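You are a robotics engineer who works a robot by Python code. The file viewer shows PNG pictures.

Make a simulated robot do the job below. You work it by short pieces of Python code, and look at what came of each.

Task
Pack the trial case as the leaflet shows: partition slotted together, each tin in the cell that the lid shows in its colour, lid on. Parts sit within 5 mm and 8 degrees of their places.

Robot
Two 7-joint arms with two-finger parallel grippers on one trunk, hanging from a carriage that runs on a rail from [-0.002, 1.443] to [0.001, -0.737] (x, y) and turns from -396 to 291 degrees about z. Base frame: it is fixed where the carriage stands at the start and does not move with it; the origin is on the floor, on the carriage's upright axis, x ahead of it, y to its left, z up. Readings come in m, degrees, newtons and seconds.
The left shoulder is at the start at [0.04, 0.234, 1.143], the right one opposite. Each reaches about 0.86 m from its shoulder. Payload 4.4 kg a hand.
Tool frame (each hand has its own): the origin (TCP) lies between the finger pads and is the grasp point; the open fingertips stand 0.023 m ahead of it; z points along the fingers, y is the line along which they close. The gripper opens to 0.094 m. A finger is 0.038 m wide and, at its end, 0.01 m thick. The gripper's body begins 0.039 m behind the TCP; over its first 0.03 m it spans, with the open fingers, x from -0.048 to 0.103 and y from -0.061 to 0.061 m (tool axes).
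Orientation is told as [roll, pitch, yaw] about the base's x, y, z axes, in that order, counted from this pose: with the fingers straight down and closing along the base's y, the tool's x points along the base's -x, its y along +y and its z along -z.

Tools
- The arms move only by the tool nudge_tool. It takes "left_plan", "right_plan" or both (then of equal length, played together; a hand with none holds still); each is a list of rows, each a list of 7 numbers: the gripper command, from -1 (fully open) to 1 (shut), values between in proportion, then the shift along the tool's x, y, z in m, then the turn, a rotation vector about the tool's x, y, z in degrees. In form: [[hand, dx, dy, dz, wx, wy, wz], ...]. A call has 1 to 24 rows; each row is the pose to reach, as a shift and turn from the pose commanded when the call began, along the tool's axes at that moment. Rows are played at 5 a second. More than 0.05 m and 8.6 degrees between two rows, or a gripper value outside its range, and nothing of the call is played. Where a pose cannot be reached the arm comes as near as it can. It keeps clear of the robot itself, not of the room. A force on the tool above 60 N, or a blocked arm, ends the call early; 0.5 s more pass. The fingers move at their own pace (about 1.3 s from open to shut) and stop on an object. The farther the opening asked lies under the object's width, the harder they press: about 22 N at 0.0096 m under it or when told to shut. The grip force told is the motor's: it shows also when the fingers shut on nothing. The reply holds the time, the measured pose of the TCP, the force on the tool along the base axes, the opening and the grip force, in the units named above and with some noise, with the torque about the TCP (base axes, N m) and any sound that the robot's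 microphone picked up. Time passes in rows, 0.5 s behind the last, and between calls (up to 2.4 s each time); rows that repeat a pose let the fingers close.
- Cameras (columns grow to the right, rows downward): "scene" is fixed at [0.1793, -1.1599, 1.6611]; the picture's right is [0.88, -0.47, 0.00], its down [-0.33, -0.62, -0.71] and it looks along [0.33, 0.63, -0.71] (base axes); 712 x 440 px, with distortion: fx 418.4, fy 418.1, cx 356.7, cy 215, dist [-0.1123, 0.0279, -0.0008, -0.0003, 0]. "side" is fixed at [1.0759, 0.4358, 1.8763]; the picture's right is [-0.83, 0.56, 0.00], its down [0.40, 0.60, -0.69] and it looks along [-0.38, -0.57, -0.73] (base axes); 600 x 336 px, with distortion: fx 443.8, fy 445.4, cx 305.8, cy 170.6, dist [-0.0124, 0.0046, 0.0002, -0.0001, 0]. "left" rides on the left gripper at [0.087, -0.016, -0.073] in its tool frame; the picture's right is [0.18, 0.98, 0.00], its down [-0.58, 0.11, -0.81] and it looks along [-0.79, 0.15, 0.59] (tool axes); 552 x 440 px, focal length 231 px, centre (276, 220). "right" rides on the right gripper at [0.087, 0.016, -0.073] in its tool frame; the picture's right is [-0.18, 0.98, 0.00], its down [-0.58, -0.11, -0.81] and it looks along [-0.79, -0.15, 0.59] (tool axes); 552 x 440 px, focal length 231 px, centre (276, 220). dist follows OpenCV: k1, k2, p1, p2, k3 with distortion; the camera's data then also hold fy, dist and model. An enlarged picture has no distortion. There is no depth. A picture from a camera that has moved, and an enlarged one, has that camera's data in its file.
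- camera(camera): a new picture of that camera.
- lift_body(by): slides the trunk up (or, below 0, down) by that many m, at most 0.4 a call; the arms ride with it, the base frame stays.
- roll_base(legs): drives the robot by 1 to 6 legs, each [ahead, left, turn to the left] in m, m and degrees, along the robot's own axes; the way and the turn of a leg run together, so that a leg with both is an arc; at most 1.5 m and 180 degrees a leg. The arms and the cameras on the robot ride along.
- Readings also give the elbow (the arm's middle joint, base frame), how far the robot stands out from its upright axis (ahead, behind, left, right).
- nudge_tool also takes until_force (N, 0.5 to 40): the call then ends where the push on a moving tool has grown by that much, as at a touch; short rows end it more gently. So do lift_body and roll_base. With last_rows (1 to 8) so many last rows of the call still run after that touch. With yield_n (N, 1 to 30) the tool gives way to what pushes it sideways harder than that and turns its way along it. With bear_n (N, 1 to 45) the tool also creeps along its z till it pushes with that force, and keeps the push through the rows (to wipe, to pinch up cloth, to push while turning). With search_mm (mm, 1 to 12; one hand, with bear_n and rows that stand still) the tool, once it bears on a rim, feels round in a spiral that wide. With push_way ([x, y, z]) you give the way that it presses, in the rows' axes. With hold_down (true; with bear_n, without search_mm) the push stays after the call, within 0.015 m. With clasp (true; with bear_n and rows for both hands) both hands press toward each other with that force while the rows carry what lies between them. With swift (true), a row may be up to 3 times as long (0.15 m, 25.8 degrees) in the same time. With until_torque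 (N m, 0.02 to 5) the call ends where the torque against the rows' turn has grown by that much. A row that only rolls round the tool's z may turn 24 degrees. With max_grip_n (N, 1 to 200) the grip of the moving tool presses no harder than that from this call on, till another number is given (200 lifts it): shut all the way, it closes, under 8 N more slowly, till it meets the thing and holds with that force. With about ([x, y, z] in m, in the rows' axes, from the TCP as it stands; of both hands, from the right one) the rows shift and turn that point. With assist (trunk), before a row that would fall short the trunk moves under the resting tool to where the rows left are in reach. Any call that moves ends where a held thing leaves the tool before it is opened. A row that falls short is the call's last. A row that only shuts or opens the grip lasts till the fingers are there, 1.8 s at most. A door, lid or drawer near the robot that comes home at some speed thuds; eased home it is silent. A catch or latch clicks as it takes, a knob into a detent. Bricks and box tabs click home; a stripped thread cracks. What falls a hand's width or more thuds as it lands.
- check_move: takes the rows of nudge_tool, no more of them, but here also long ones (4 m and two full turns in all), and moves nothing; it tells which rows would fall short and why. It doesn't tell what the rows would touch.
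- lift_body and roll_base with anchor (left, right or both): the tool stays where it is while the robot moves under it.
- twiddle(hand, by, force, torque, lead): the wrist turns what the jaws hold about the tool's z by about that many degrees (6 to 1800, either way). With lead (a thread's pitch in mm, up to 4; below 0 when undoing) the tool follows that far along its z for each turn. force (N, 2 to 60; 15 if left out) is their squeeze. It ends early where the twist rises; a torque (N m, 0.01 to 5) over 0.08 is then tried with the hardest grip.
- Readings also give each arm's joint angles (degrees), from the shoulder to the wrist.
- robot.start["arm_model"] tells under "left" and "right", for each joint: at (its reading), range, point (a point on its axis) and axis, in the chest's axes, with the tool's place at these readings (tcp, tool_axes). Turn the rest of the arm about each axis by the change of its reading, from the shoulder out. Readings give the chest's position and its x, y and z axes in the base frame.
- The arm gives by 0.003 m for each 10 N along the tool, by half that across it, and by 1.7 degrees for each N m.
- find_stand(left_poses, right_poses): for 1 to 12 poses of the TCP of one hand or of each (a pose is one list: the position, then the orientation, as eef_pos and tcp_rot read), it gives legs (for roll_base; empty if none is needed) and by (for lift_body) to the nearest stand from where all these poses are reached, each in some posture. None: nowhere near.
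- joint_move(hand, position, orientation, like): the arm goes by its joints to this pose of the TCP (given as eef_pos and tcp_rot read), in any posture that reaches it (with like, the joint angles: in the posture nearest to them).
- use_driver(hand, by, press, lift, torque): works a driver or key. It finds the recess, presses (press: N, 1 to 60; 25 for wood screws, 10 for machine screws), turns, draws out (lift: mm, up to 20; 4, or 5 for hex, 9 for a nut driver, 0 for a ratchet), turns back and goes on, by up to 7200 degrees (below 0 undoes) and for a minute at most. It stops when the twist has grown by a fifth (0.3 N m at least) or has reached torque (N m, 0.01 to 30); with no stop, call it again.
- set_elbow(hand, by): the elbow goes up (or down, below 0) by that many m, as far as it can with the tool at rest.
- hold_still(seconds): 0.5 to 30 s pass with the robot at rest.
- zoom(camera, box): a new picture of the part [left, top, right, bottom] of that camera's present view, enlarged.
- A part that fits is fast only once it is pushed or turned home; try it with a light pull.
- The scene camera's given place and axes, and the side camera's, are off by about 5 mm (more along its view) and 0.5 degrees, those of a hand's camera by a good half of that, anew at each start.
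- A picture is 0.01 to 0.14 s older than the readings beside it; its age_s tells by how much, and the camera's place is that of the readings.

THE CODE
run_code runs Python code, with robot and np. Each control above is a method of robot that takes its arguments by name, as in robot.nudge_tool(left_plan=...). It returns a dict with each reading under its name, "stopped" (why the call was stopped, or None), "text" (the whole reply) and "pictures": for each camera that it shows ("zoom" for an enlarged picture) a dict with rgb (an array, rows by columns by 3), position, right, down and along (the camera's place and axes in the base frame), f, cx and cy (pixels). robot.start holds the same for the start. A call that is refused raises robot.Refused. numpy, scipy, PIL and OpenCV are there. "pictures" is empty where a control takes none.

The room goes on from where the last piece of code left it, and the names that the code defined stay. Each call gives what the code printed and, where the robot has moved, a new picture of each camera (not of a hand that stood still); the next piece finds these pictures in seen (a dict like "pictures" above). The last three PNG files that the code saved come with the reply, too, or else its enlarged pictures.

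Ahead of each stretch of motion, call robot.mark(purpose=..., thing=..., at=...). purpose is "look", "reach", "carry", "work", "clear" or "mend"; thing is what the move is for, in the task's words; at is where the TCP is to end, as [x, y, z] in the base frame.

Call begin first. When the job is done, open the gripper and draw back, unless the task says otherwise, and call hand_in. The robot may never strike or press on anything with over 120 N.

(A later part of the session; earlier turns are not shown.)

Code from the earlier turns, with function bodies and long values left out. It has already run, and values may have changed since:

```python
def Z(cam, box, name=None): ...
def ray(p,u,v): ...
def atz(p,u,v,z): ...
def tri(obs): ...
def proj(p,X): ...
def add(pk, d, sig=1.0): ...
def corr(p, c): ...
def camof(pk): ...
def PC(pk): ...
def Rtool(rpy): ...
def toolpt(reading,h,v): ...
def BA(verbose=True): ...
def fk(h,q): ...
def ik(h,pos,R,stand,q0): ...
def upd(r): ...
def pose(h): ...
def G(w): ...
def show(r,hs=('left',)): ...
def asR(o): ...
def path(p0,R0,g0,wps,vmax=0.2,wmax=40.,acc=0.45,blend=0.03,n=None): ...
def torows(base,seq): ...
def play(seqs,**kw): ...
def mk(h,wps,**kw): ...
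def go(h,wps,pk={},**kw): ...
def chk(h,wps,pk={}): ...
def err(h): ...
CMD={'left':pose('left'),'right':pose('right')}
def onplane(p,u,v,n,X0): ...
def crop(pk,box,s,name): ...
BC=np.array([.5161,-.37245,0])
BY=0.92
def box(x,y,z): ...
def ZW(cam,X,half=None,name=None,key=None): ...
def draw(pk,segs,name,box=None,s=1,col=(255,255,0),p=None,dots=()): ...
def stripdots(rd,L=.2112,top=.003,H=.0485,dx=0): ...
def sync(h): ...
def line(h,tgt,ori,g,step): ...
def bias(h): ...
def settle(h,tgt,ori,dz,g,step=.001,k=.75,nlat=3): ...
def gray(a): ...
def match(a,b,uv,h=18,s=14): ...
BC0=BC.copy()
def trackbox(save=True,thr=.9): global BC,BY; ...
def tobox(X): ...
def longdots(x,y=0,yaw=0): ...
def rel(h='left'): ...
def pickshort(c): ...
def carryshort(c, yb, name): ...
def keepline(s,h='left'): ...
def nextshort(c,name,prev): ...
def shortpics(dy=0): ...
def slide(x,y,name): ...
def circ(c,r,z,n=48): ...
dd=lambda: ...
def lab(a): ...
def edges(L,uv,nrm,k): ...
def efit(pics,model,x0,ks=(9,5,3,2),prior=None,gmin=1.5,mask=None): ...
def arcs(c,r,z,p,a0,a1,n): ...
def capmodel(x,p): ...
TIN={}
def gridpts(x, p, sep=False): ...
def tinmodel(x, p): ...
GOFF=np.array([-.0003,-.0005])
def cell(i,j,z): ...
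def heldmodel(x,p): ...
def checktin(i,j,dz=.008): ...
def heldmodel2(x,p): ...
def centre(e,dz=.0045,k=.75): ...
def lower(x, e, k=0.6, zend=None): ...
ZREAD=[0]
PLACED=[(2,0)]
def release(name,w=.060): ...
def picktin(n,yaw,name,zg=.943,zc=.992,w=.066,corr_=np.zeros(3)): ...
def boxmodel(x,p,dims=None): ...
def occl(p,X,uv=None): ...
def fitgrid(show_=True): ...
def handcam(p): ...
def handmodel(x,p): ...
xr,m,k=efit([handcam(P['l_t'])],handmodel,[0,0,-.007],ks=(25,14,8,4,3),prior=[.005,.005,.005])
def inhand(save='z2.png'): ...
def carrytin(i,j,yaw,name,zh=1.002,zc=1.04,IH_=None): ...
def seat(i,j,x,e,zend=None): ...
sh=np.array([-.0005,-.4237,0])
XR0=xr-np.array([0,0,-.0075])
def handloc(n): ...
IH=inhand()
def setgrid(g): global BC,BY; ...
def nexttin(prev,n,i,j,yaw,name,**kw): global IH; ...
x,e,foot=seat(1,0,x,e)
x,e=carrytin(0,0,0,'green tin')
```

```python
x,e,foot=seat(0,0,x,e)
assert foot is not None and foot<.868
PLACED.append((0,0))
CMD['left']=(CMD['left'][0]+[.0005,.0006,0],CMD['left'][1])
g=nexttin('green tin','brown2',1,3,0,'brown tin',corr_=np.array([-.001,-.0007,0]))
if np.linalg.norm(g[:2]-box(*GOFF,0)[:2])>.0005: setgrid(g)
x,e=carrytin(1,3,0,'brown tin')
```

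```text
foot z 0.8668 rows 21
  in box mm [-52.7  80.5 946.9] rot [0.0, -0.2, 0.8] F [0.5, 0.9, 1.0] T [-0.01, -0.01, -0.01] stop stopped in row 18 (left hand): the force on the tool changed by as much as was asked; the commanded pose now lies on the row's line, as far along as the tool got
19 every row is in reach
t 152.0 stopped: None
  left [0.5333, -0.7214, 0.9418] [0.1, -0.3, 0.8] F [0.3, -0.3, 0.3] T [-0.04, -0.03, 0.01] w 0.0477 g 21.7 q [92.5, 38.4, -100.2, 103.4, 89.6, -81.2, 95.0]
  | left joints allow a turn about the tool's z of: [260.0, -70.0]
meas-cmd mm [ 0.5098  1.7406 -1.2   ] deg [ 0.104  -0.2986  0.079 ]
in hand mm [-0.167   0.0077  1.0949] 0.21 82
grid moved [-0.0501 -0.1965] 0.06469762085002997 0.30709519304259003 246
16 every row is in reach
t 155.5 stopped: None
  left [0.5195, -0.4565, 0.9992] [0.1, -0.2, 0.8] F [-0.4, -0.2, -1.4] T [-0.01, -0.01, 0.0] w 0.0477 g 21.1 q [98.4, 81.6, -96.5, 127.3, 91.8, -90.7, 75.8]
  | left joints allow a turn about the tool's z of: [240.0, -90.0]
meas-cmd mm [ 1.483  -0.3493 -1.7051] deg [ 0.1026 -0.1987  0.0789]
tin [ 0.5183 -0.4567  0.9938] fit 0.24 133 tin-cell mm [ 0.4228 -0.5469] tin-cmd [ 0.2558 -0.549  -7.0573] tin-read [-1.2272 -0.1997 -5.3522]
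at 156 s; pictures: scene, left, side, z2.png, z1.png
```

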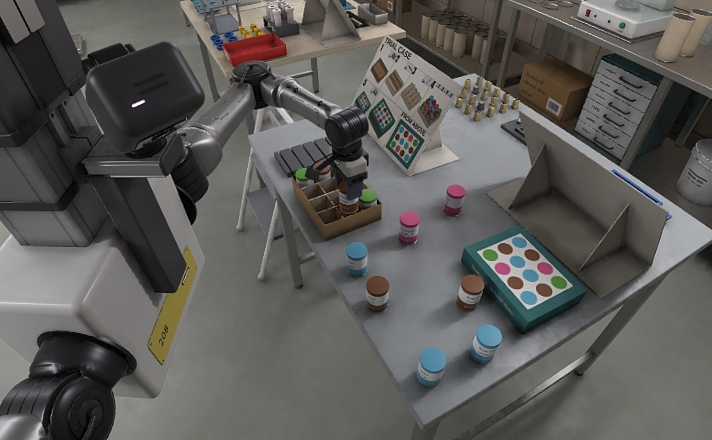

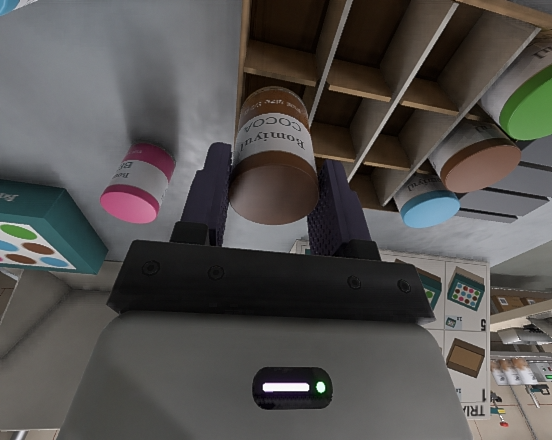

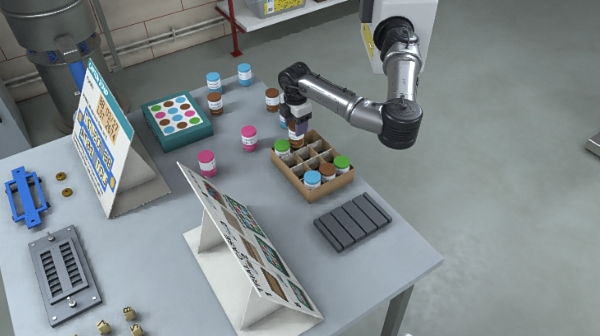

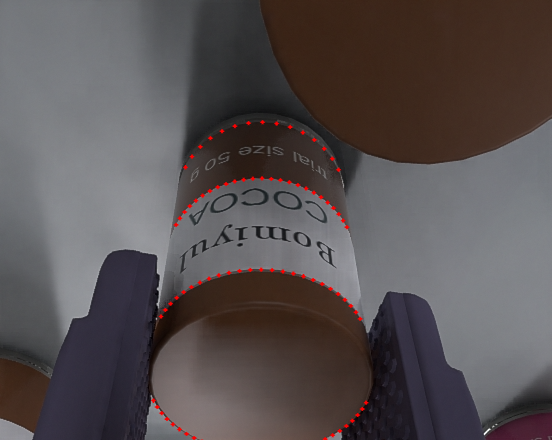

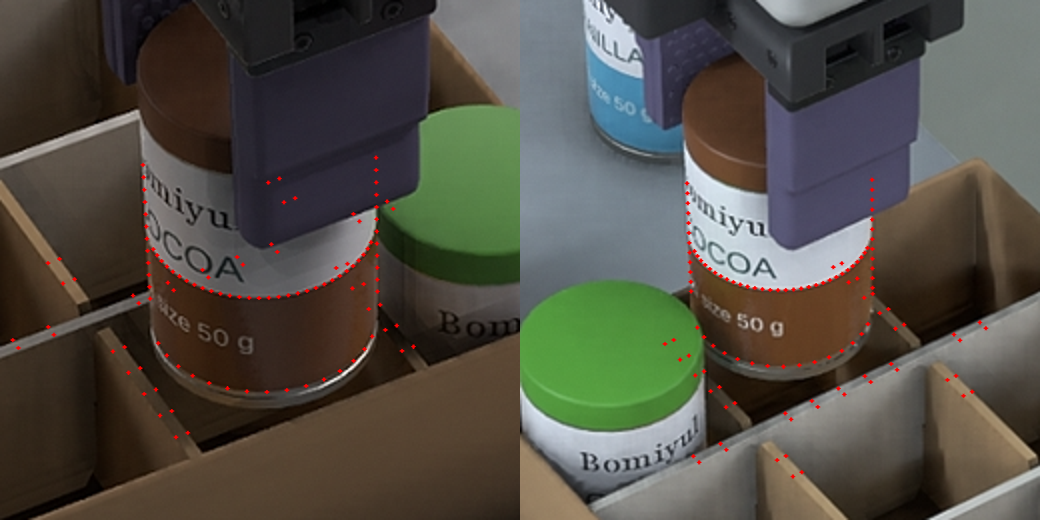

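```python
x,e,foot=seat(1,3,x,e)
assert foot is not None and foot<.869
PLACED.append((1,3))
g=nexttin('brown tin','blue1',0,3,0,'blue tin',corr_=np.array([-.0005,-.0005,0]))
if np.linalg.norm(g[:2]-box(*GOFF,0)[:2])>.0005: setgrid(g)
x,e=carrytin(0,3,0,'blue tin')
```

```text
foot z 0.867 rows 21
  in box mm [ -1.3 -81.7 945.4] rot [0.0, -0.3, 0.8] F [0.0, 0.3, 1.2] T [-0.01, -0.01, -0.01] stop stopped in row 19 (left hand): the force on the tool changed by as much as was asked; the commanded pose now lies on the row's line, as far along as the tool got
13 every row is in reach
t 164.4 stopped: None
  left [0.462, -0.6062, 0.942] [0.1, -0.3, 0.8] F [1.1, -0.5, 0.4] T [0.01, -0.01, 0.0] w 0.0478 g 22.2 q [89.9, 56.8, -97.6, 129.0, 84.8, -84.2, 102.6]
  | left joints allow a turn about the tool's z of: [270.0, -70.0]
meas-cmd mm [ 0.4119 -0.0876 -1.    ] deg [ 0.104  -0.2986  0.079 ]
in hand mm [-0.3119  0.0103  0.9826] 0.31 83
grid moved [ 0.1148 -0.1069] 0.0699937214017721 0.35321532718032883 179
13 every row is in reach
t 167.4 stopped: None
  left [0.466, -0.4572, 1.0018] [0.1, -0.3, 0.9] F [0.5, -0.3, -0.5] T [0.05, 0.02, 0.01] w 0.0478 g 22.2 q [93.9, 84.3, -91.1, 137.4, 92.0, -91.7, 83.2]
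  | left joints allow a turn about the tool's z of: [250.0, -80.0]
meas-cmd mm [ 2.1838 -0.367   0.7826] deg [ 0.1042 -0.2986  0.179 ]
tin [ 0.4645 -0.4575  0.9948] fit 0.21 133 tin-cell mm [ 1.0335 -0.6263] tin-cmd [ 0.7217 -0.6303 -6.2651] tin-read [-1.4621 -0.2633 -7.0478]
at 167 s; pictures: scene, left, side, z2.png, z1.png
```

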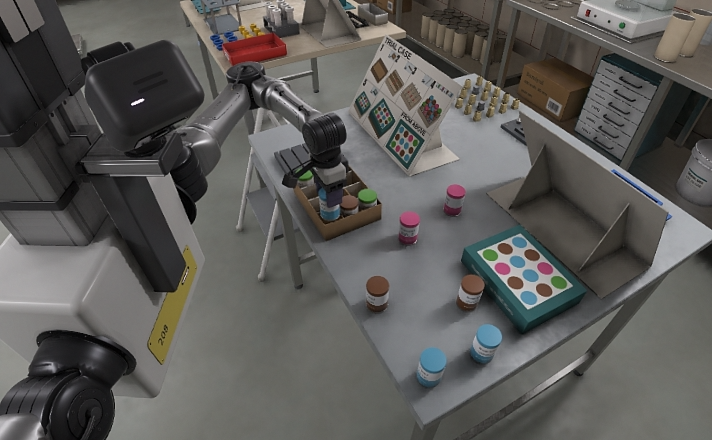

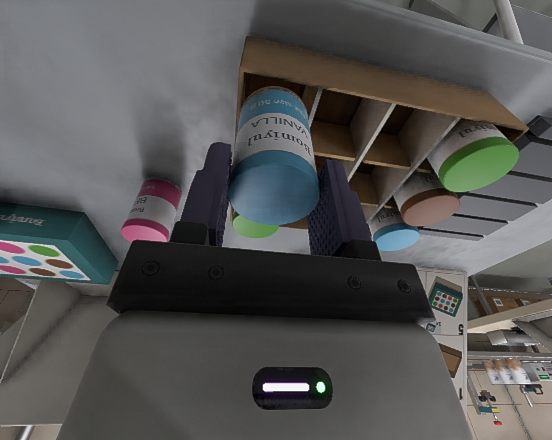

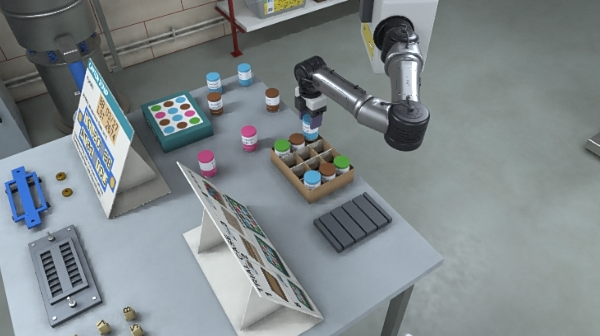

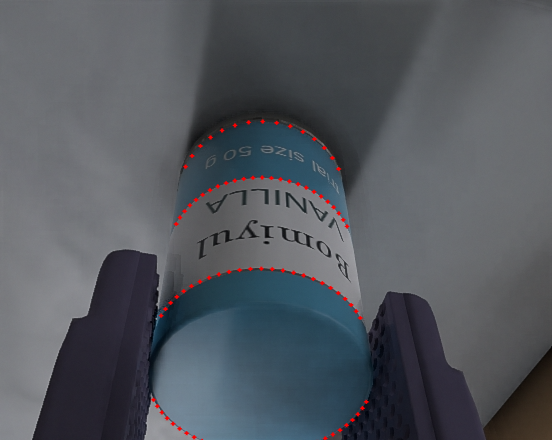

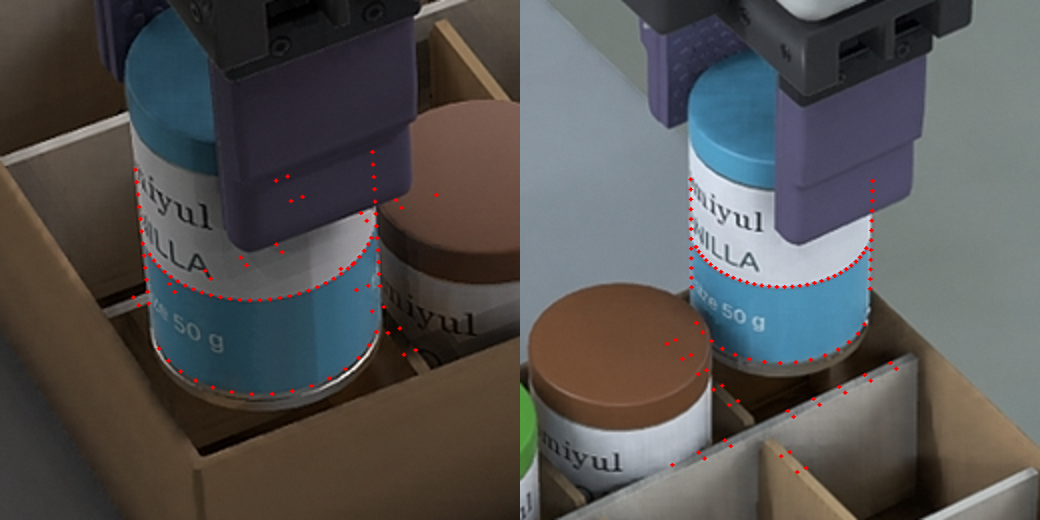

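```python
x,e,foot=seat(0,3,x,e)
assert foot is not None and foot<.869
PLACED.append((0,3))
CMD['left']=(CMD['left'][0]+[.0005,-.0003,0],CMD['left'][1])
g=nexttin('blue tin','brown1',0,2,-90,'brown tin',corr_=np.array([-.0005,-.0008,0]))
if np.linalg.norm(g[:2]-box(*GOFF,0)[:2])>.0005: setgrid(g)
x,e=carrytin(0,2,-90,'brown tin')
```

```text
foot z 0.8653 rows 21
  in box mm [-53.8 -81.3 945.3] rot [0.1, -0.2, 0.9] F [-0.2, -0.1, 0.5] T [0.01, 0.01, -0.02] stop stopped in row 18 (left hand): the force on the tool changed by as much as was asked; the commanded pose now lies on the row's line, as far along as the tool got
20 every row is in reach
t 177.7 stopped: None
  left [0.4566, -0.7134, 0.9404] [0.0, 0.2, -89.0] F [-0.5, 0.1, 0.9] T [-0.02, 0.02, -0.01] w 0.0481 g 21.6 q [85.4, 39.0, -92.6, 116.8, 84.3, -86.9, 18.2]
  | left joints allow a turn about the tool's z of: [190.0, -150.0]
meas-cmd mm [ 0.6374  0.5097 -2.6   ] deg [0.2    0.003  0.2787]
in hand mm [ 0.0496 -0.0122  0.5033] 0.43 78
grid moved [0.0519 0.0152] 0.09275481681875077 0.36124814228186647 185
17 every row is in reach
t 181.4 stopped: None
  left [0.4626, -0.403, 1.0027] [-0.1, 0.2, -89.0] F [-0.6, -0.1, -1.0] T [0.01, 0.0, 0.0] w 0.0479 g 21.5 q [89.2, 94.3, -85.9, 137.8, 92.4, -92.4, -16.3]
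  | left joints allow a turn about the tool's z of: [150.0, -180.0]
meas-cmd mm [-0.2208 -0.4583  1.2033] deg [0.1985 0.103  0.2789]
tin [ 0.4625 -0.4017  0.9975] fit 0.24 128 tin-cell mm [-0.2739  0.8477] tin-cmd [-0.2732  0.7981 -4.0324] tin-read [-0.0524  1.2564 -5.2357]
at 181 s; pictures: scene, left, side, z2.png, z1.png
```

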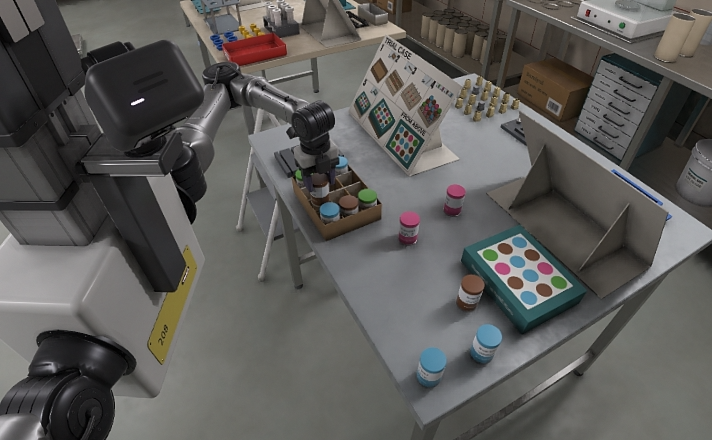

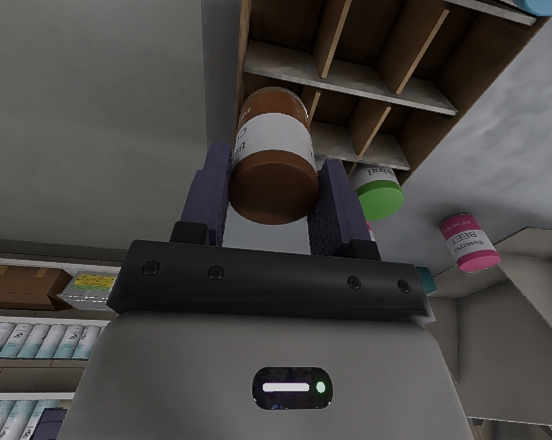

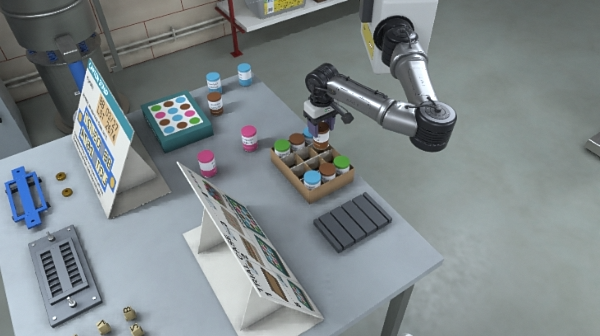

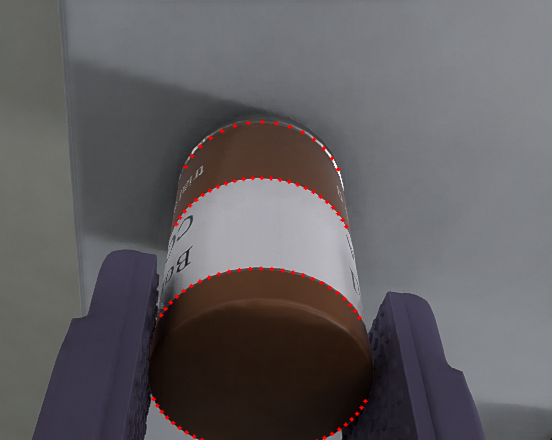

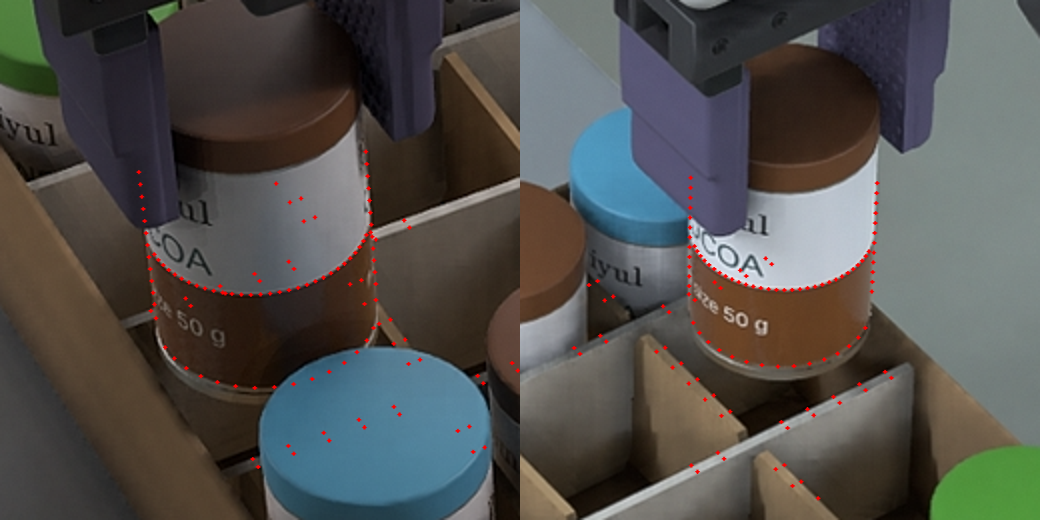

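```python
x,e,foot=seat(0,2,x,e)
assert foot is not None and foot<.869
PLACED.append((0,2))
g=nexttin('brown tin','pink1',0,1,-90,'pink tin',corr_=np.array([-.0003,-.0003,0]))
if np.linalg.norm(g[:2]-box(*GOFF,0)[:2])>.0005: setgrid(g)
x,e=carrytin(0,1,-90,'pink tin')
```

```text
foot z 0.8673 rows 22
  in box mm [-54.5 -28.1 945.5] rot [0.0, 0.2, -89.0] F [-0.4, 0.0, 0.1] T [0.05, 0.0, -0.03] stop stopped in row 17 (left hand): the force on the tool changed by as much as was asked; the commanded pose now lies on the row's line, as far along as the tool got
14 every row is in reach
t 190.2 stopped: None
  left [0.6254, -0.5765, 0.9425] [0.0, 0.2, -89.0] F [-0.4, 0.1, -1.1] T [-0.01, -0.02, 0.0] w 0.0476 g 22.4 q [83.5, 57.4, -88.0, 99.9, 85.7, -87.3, -17.3]
  | left joints allow a turn about the tool's z of: [150.0, -190.0]
meas-cmd mm [ 0.8142  0.5235 -0.5   ] deg [0.2    0.003  0.2787]
in hand mm [ 1.108   0.0014 -0.3948] 0.38 82
grid moved [0.0099 0.1037] 0.042610402104826375 0.33680530038994216 159
16 every row is in reach
t 193.9 stopped: None
  left [0.4617, -0.3464, 1.003] [0.0, 0.2, -89.0] F [-0.2, 0.4, -0.1] T [0.01, 0.02, 0.0] w 0.0475 g 22.3 q [87.7, 103.9, -84.3, 136.2, 92.7, -92.2, -27.4]
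  | left joints allow a turn about the tool's z of: [140.0, -200.0]
meas-cmd mm [-0.4215  0.5876  0.6052] deg [0.2    0.003  0.2787]
tin [ 0.462  -0.3469  0.9959] fit 0.17 126 tin-cell mm [-0.0968  1.2019] tin-cmd [-0.0828  0.094  -6.4613] tin-read [ 0.3386 -0.4936 -7.0665]
at 194 s; pictures: scene, left, side, z2.png, z1.png
```

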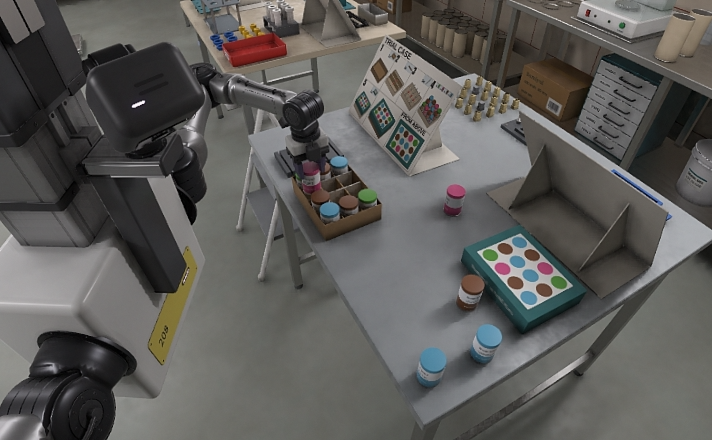

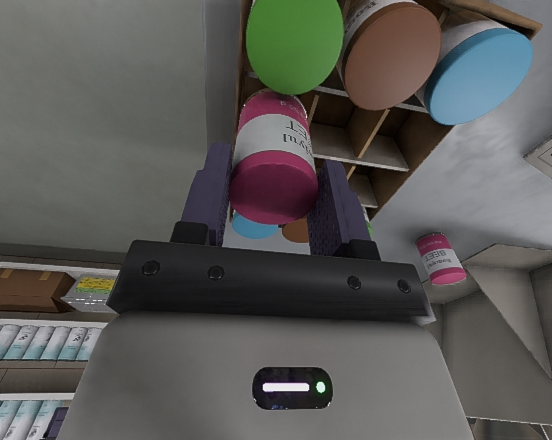

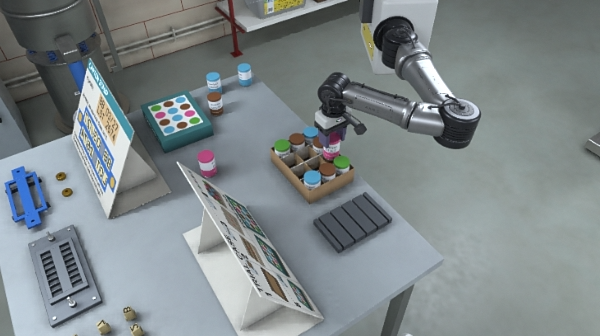

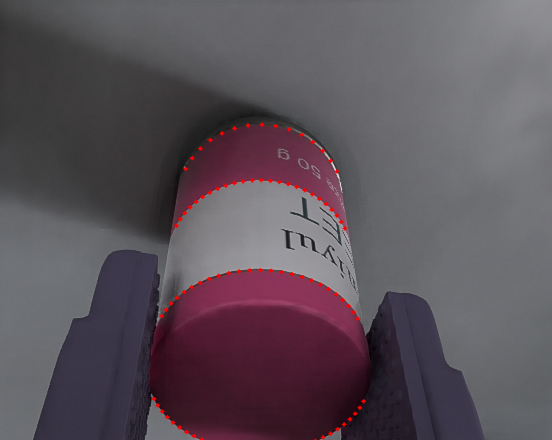

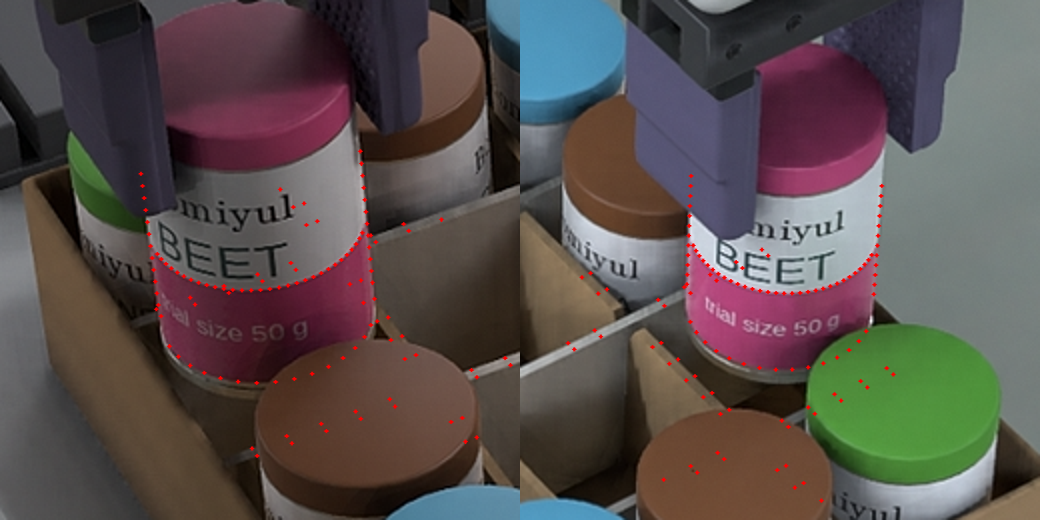

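```python
def seat(i,j,x,e,zend=None):
    for it in range(2):
        if np.abs(e).max()<.00135: break
        dz=float(np.clip(x[2]-.073-.9195,0,.004))
        r=centre(e,dz=dz,k=.5);x,e=checktin(i,j,dz=.0075+IH[2])
    if np.abs(e).max()>.0017: print('still off');return x,e,None
    ZREAD[0]=pose('left')[0][2];foot=lower(x,e,k=.45,zend=zend)
    return x,e,foot
x,e,foot=seat(0,1,x,e)
assert foot is not None and foot<.869
PLACED.append((0,1))
CMD['left']=(CMD['left'][0]+[0,.0004,0],CMD['left'][1])
g=nexttin('pink tin','pink2',2,2,-90,'pink tin')
if np.linalg.norm(g[:2]-box(*GOFF,0)[:2])>.0005: setgrid(g)
x,e=carrytin(2,2,-90,'pink tin')
```

```text
foot z 0.8669 rows 21
  in box mm [-54.6  28.  947. ] rot [0.0, 0.2, -89.0] F [0.3, -1.0, 0.5] T [0.01, 0.01, -0.01] stop stopped in row 18 (left hand): the force on the tool changed by as much as was asked; the commanded pose now lies on the row's line, as far along as the tool got
17 every row is in reach
t 203.2 stopped: None
  left [0.7904, -0.5461, 0.9423] [0.1, 0.2, -89.0] F [-0.2, 0.4, 0.6] T [0.02, 0.01, 0.01] w 0.0479 g 21.8 q [84.6, 43.8, -86.8, 54.2, 86.9, -87.3, -49.5]
  | left joints allow a turn about the tool's z of: [120.0, -220.0]
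meas-cmd mm [ 0.1774  0.6875 -0.7   ] deg [ 0.2015 -0.097   0.2786]
in hand mm [ 1.9433 -0.0741  0.2788] 0.5 81
grid moved [-0.014   0.1591] 0.00020451316087559678 0.3094494756715009 135
16 every row is in reach
t 206.8 stopped: None
  left [0.5723, -0.3983, 1.0016] [0.1, 0.2, -89.0] F [0.7, 0.1, -0.7] T [0.03, 0.0, -0.02] w 0.0479 g 21.8 q [88.7, 85.8, -85.8, 116.7, 91.0, -92.7, -29.0]
  | left joints allow a turn about the tool's z of: [140.0, -200.0]
meas-cmd mm [ 0.5116  0.976  -0.1212] deg [ 0.2015 -0.097   0.2786]
tin [ 0.572  -0.4005  0.9954] fit 0.29 128 tin-cell mm [0.1522 0.7553] tin-cmd [ 0.1767 -1.1879 -6.3641] tin-read [-0.335  -2.1639 -6.2429]
at 207 s; pictures: scene, left, side, z2.png, z1.png
```

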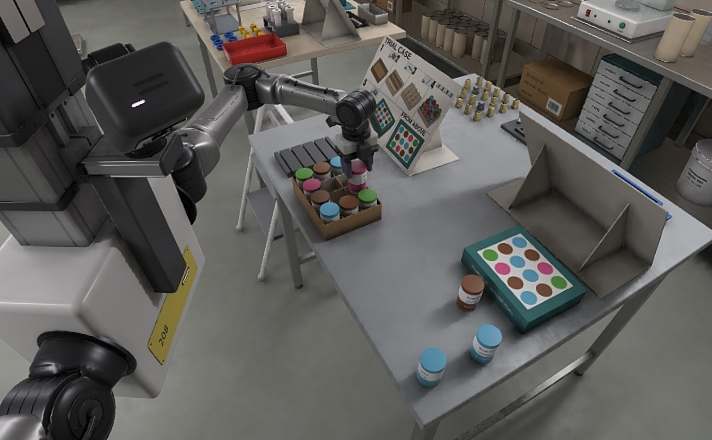

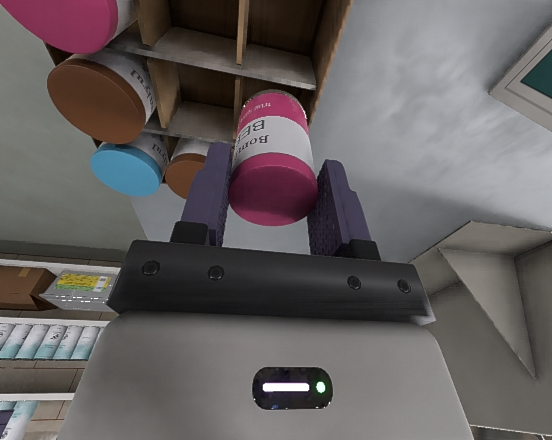

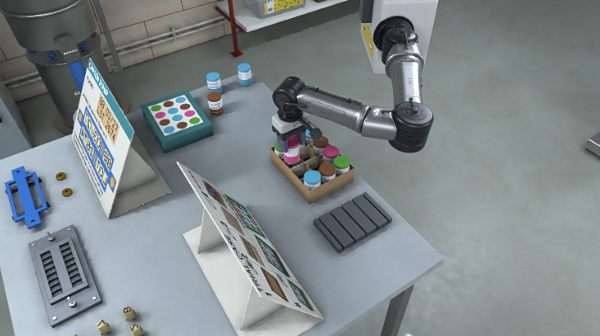

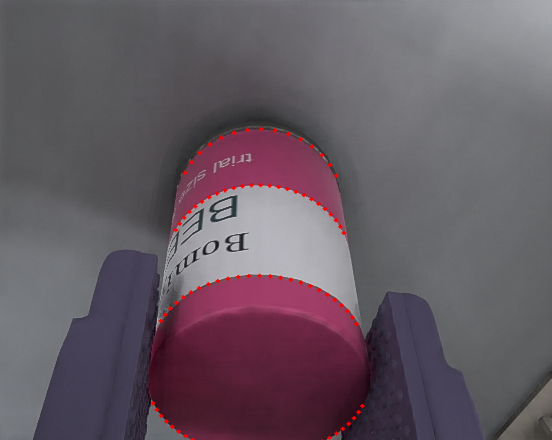

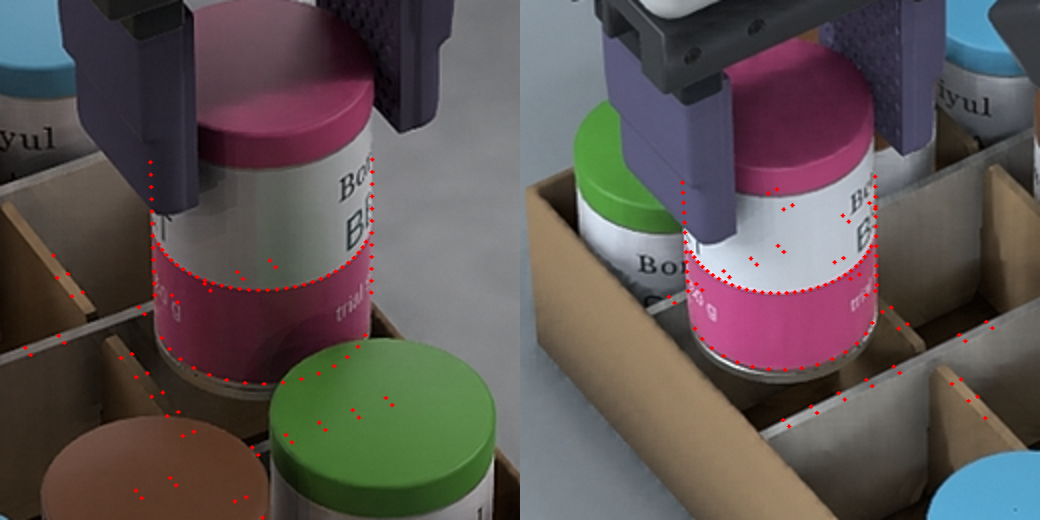

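```python
x,e,foot=seat(2,2,x,e)
assert foot is not None and foot<.869
PLACED.append((2,2))
CMD['left']=(CMD['left'][0]+[0,.0004,0],CMD['left'][1])
g=nexttin('pink tin','brown3',2,1,-90,'brown tin',corr_=np.array([-.0005,-.0008,0]))
if np.linalg.norm(g[:2]-box(*GOFF,0)[:2])>.0005: setgrid(g)
x,e=carrytin(2,1,-90,'brown tin')
```

```text
foot z 0.8673 rows 21
  in box mm [ 54.9 -24.8 946.5] rot [0.1, 0.2, -89.0] F [-1.1, 0.2, 0.3] T [-0.04, -0.01, 0.02] stop stopped in row 18 (left hand): the force on the tool changed by as much as was asked; the commanded pose now lies on the row's line, as far along as the tool got
18 every row is in reach
t 216.8 stopped: None
  left [0.6403, -0.8088, 0.9405] [0.1, 0.2, -89.0] F [-0.4, -0.2, -0.2] T [0.0, -0.04, 0.0] w 0.048 g 22.1 q [84.2, 22.1, -87.0, 66.3, 84.5, -88.7, -15.7]
  | left joints allow a turn about the tool's z of: [150.0, -190.0]
meas-cmd mm [ 3.2923 -0.677  -2.5   ] deg [ 0.2015 -0.097   0.2786]
in hand mm [ 0.8055 -0.085   1.2673] 0.4 76
grid moved [-0.0316  0.1901] -0.02945198064264504 0.3412280210260447 97
20 every row is in reach
t 221.3 stopped: None
  left [0.5694, -0.3467, 1.0006] [0.1, 0.2, -89.0] F [0.1, -0.2, -1.3] T [0.04, 0.0, 0.01] w 0.048 g 21.8 q [85.5, 92.5, -83.1, 115.7, 90.9, -92.1, -36.7]
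  | left joints allow a turn about the tool's z of: [130.0, -200.0]
meas-cmd mm [-1.7166 -0.782  -0.1327] deg [ 0.2015 -0.097   0.2786]
tin [ 0.5706 -0.3459  0.9947] fit 0.21 123 tin-cell mm [-0.5248  0.8472] tin-cmd [-0.5147  0.0417 -6.0531] tin-read [ 1.2019  0.8237 -5.9205]
at 221 s; pictures: scene, left, side, z2.png, z1.png
```

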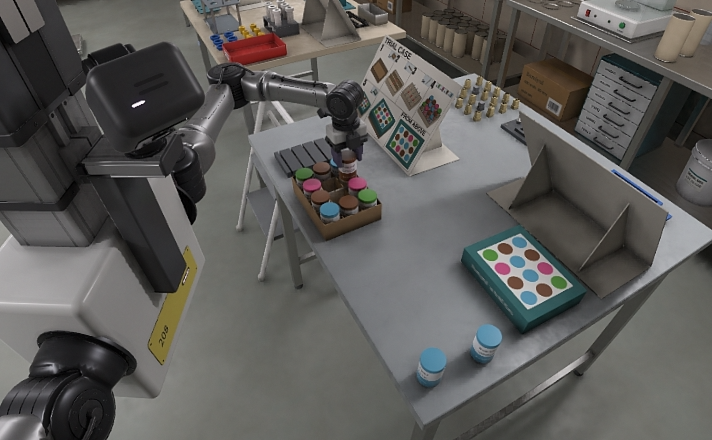

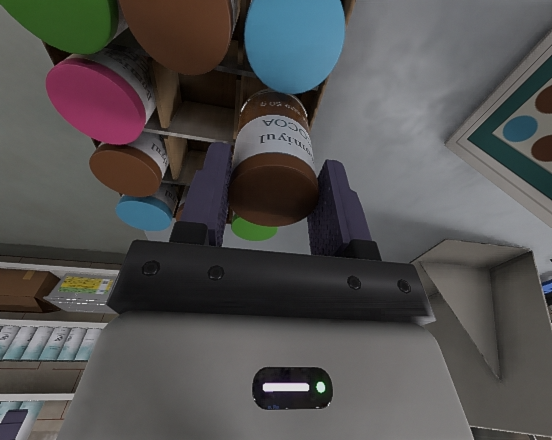

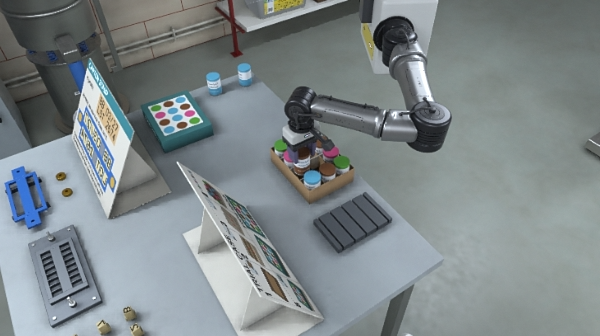

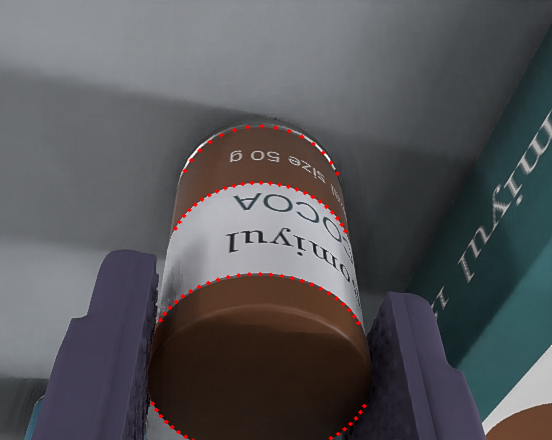

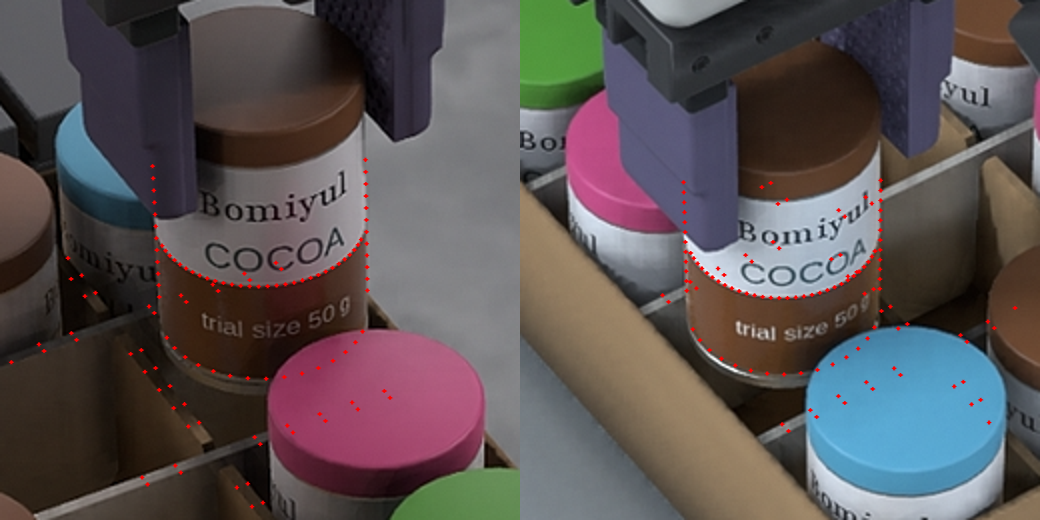

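```python
x,e,foot=seat(2,1,x,e)
assert foot is not None and foot<.869
PLACED.append((2,1))
CMD['left']=(CMD['left'][0]+[0,.0004,0],CMD['left'][1])
release('brown tin');picktin('blue3',-90,'blue tin',zg=.9505,corr_=np.array([-.001,-.001,0]))
def inhand(save='z2.png',dz=0):
    p=handcam(Z('left',[170,40,390,220]))
    x,m,k=efit([p],handmodel,xr-[0,0,dz],ks=(16,10,5,3),prior=[.005,.005,.005]);d=x-xr
    print('in hand mm',d*1000,round(m,2),k);draw(None,[],save,p=p,dots=handmodel(x,p)[0])
    return np.array([-d[0],0,-d[2]])
IH=inhand(dz=.0065);g=fitgrid();trackbox(False)
```

```text
foot z 0.8665 rows 21
  in box mm [ 54.8  26.6 945.4] rot [0.1, 0.2, -89.0] F [0.3, -1.0, -0.1] T [-0.01, -0.01, 0.02] stop stopped in row 19 (left hand): the force on the tool changed by as much as was asked; the commanded pose now lies on the row's line, as far along as the tool got
21 every row is in reach
t 231.7 stopped: None
  left [0.4634, -0.912, 0.9482] [0.1, 0.1, -89.0] F [0.1, -0.6, -0.2] T [-0.01, 0.0, -0.05] w 0.0477 g 21.5 q [83.0, 9.0, -86.5, 80.0, 82.6, -91.4, 10.8]
  | left joints allow a turn about the tool's z of: [180.0, -160.0]
meas-cmd mm [ 0.7401 -1.0695 -2.3   ] deg [ 0.1015 -0.0985  0.2786]
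in hand mm [-0.4346 -0.0387 -4.5991] 0.42 94
grid moved [0.0187 0.1503] -0.11179393026829262 0.3240013524802883 54
sc_box A [0. 0.] 0.0; sc_box B [ 11.9 -12.5] 0.51; sc_box C [0. 0.] 0.0; sc_box D [0. 0.] 0.0; sc_box Db [1.9 1.4] 0.99; sc_box Cb [-3.9  0.6] 0.85; sd_box A [0. 0.] 0.0; sd_box B [-3.9  0.2] 0.87; sd_box C [-3.8 -2.3] 0.63; sd_box D [0. 0.] 0.0; 
box shift [-0.3562 -0.8224  0.4523] rms 2.2035180735486877e-09 [ 0.5157 -0.3733  0.    ] 1.372321940864248
at 232 s; pictures: scene, left, side, z2.png
```

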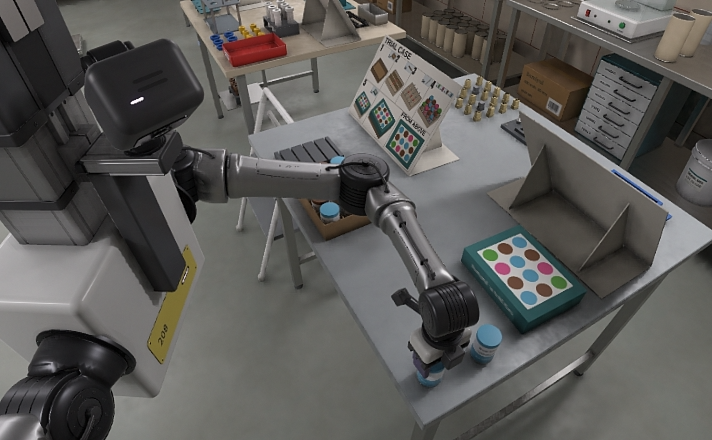

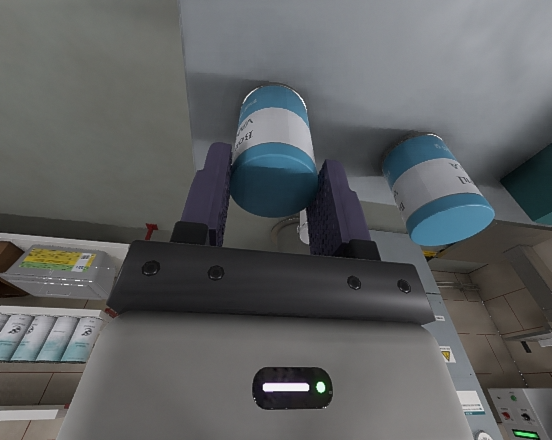

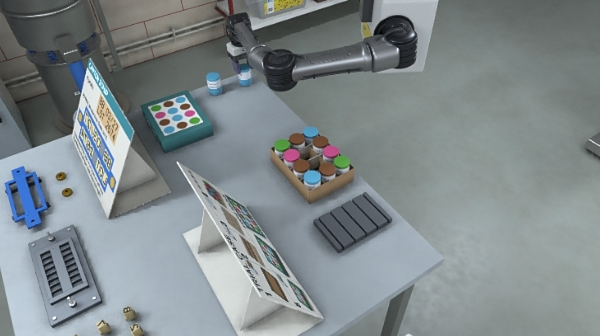

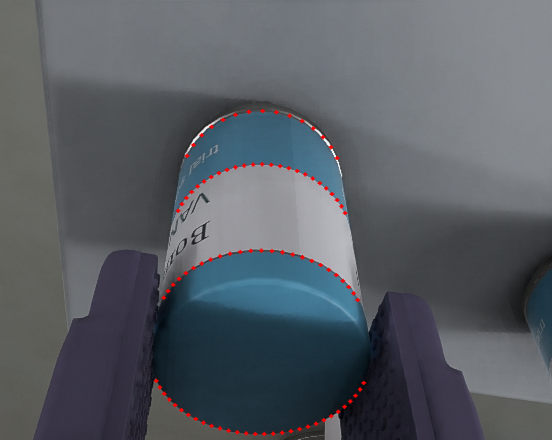

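```python
BC=BC0+[.0010178,-.0017055,0];BY=.7213
def carrytin(i,j,yaw,name,zh=1.002,zc=1.04):
    p,R=CMD['left'];o=asR(yaw+BY)@IH;o[2]=0;tg=cell(i,j,zh)-o;tg[2]+=IH[2]
    robot.mark(purpose='carry',thing=name,at=cell(i,j,.962).tolist())
    a=p.copy();a[2]=zc+.005;b=tg.copy();b[2]=zc+.005
    wp=[(a,R,1,.16,.025),(b,yaw+BY,1,.235,.013),(tg+[0,0,.008],yaw+BY,1,.07,0),(tg,yaw+BY,1,.02)]
    s=mk('left',wp,vmax=.235,wmax=41);c=robot.check_move(left_plan=torows(CMD['left'],s[:24]))['text'];print(len(s),c);assert 'every row' in c
    r=play({'left':s});show(r);err('left')
    return checktin(i,j,dz=.0075+IH[2])
x,e=carrytin(1,1,-90,'blue tin',zc=1.044)
```

```text
22 every row is in reach
t 236.4 stopped: None
  left [0.5178, -0.3495, 1.0067] [0.1, 0.2, -89.0] F [0.0, 0.2, -1.0] T [-0.01, -0.01, 0.03] w 0.0477 g 22.2 q [80.9, 97.8, -77.4, 126.0, 92.9, -92.2, -31.5]
  | left joints allow a turn about the tool's z of: [140.0, -200.0]
meas-cmd mm [ 1.3135 -1.654   0.1009] deg [ 0.2015 -0.097   0.2785]
tin [ 0.5178 -0.348   0.9957] fit 0.32 136 tin-cell mm [ 1.3381 -0.6342] tin-cmd [  1.3326  -0.1996 -10.8876] tin-read [  0.0191   1.4544 -10.9885]
at 236 s; pictures: scene, left, side, z1.png
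```

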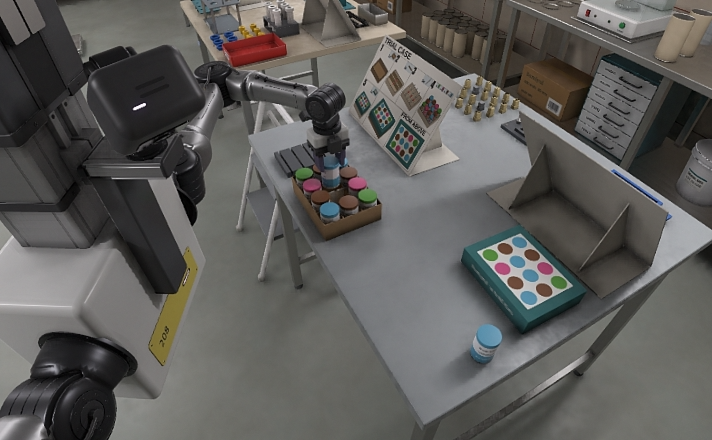

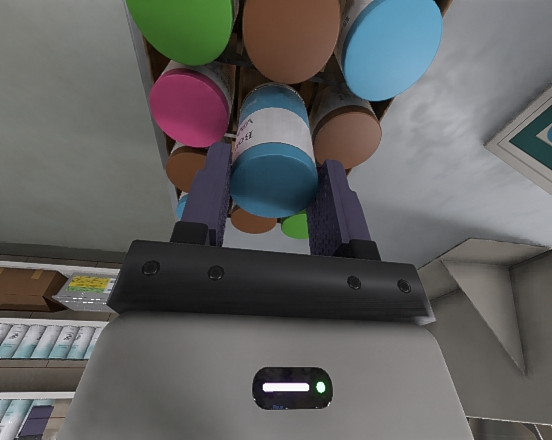

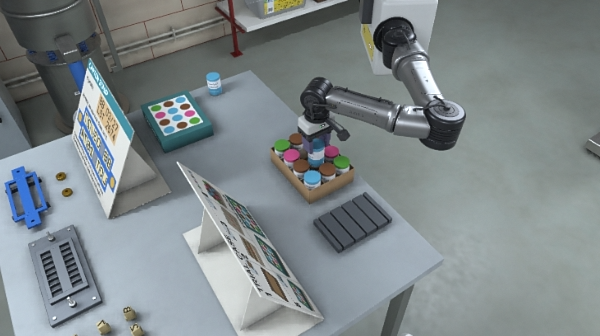

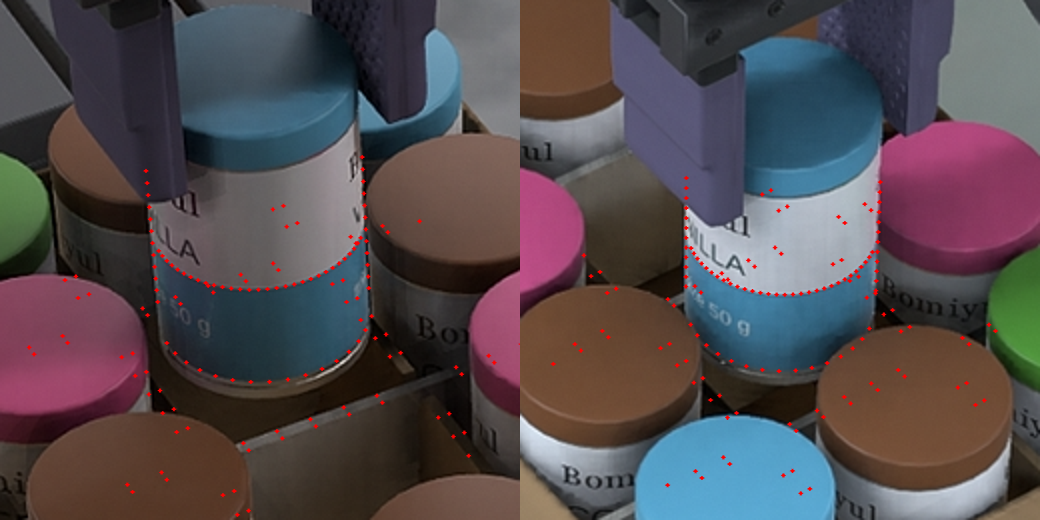

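```python
def fitplaced(i,j):
    c=cell(i,j,.9378);ZW('scene',c,key='sc_k');ZW('side',c,key='sd_k')
    xx,m,k=efit([PC('sc_k'),PC('sd_k')],capmodel,np.r_[c,.0243,.0096],prior=[.003,.003,.003,.0002,.0003]);return xx,m
for ij in[(0,3),(2,3)]:
    xx,m=fitplaced(*ij);print(ij,xx,m,(xx[:2]-cell(*ij,0)[:2])*1000)
x,e,foot=seat(1,1,x,e,zend=.8795)
ZW('scene',cell(1,1,.945),name='z1.png');ZW('side',cell(1,1,.945),name='z2.png')
```

```text
(0, 3) [ 0.4645 -0.4547  0.9373  0.0245  0.0095] 0.2071965925587333 [1.0295 2.1188]
(2, 3) [ 0.5724 -0.4557  0.939   0.0243  0.0094] 0.19464001896304617 [-0.0781 -0.2202]
foot z 0.8785 rows 14
  in box mm [ -2.4  26.9 962.5] rot [0.1, 0.1, -89.0] F [0.2, -1.0, 2.8] T [-0.1, 0.12, 0.02] stop None
at 240 s; pictures: scene, left, side, z1.png, z2.png
```

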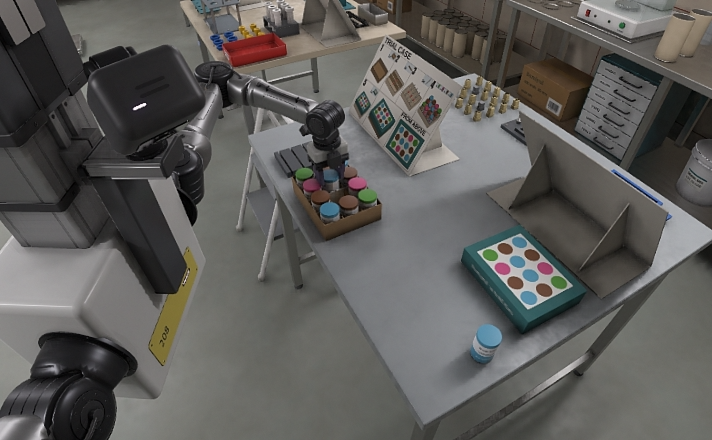

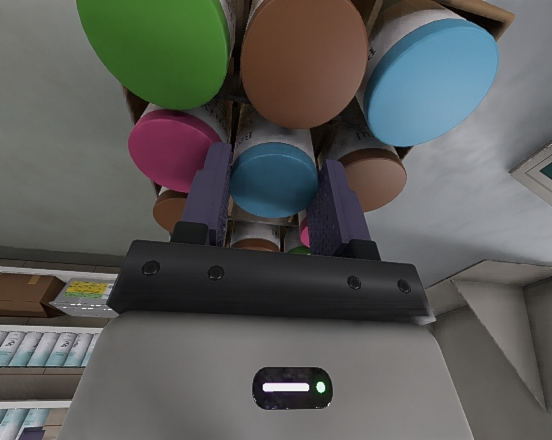

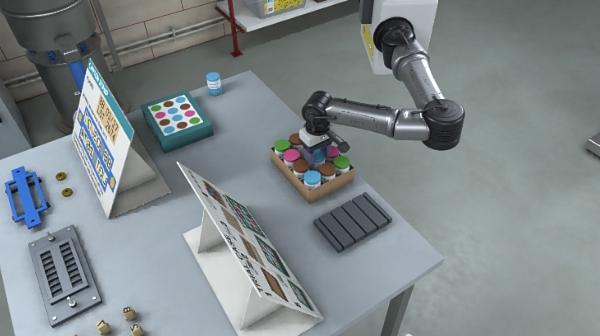

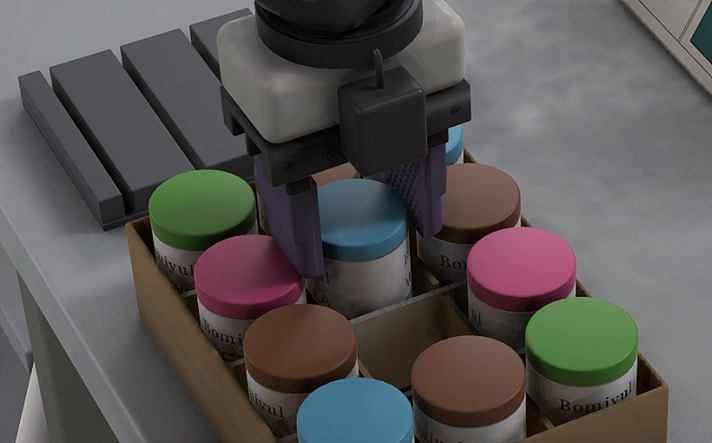

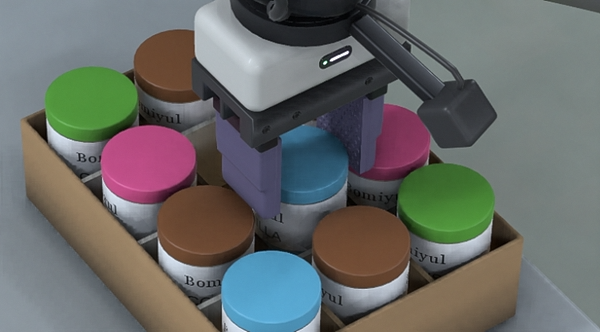

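```python
p,R=CMD['left']
robot.mark(purpose='clear',thing='blue tin',at=(p+[0,0,.03]).tolist())
r=play({'left':[(p+[0,0,.0022],R,1),(p+[0,0,.0022],R,G(.056)),(p+[0,0,.0022],R,G(.056))]});show(r)
PLACED.append((1,1))
ZW('scene',cell(1,1,.945),name='z3.png')
```

```text
t 240.5 stopped: None
  left [0.5146, -0.3488, 0.9646] [-0.1, 0.1, -88.9] F [0.0, -0.2, -0.1] T [0.03, -0.02, 0.02] w 0.0558 g 0.1 q [76.6, 98.2, -81.3, 126.5, 88.7, -85.2, -31.3]
  | left joints allow a turn about the tool's z of: [140.0, -200.0]
at 241 s; pictures: scene, left, side, z3.png
```

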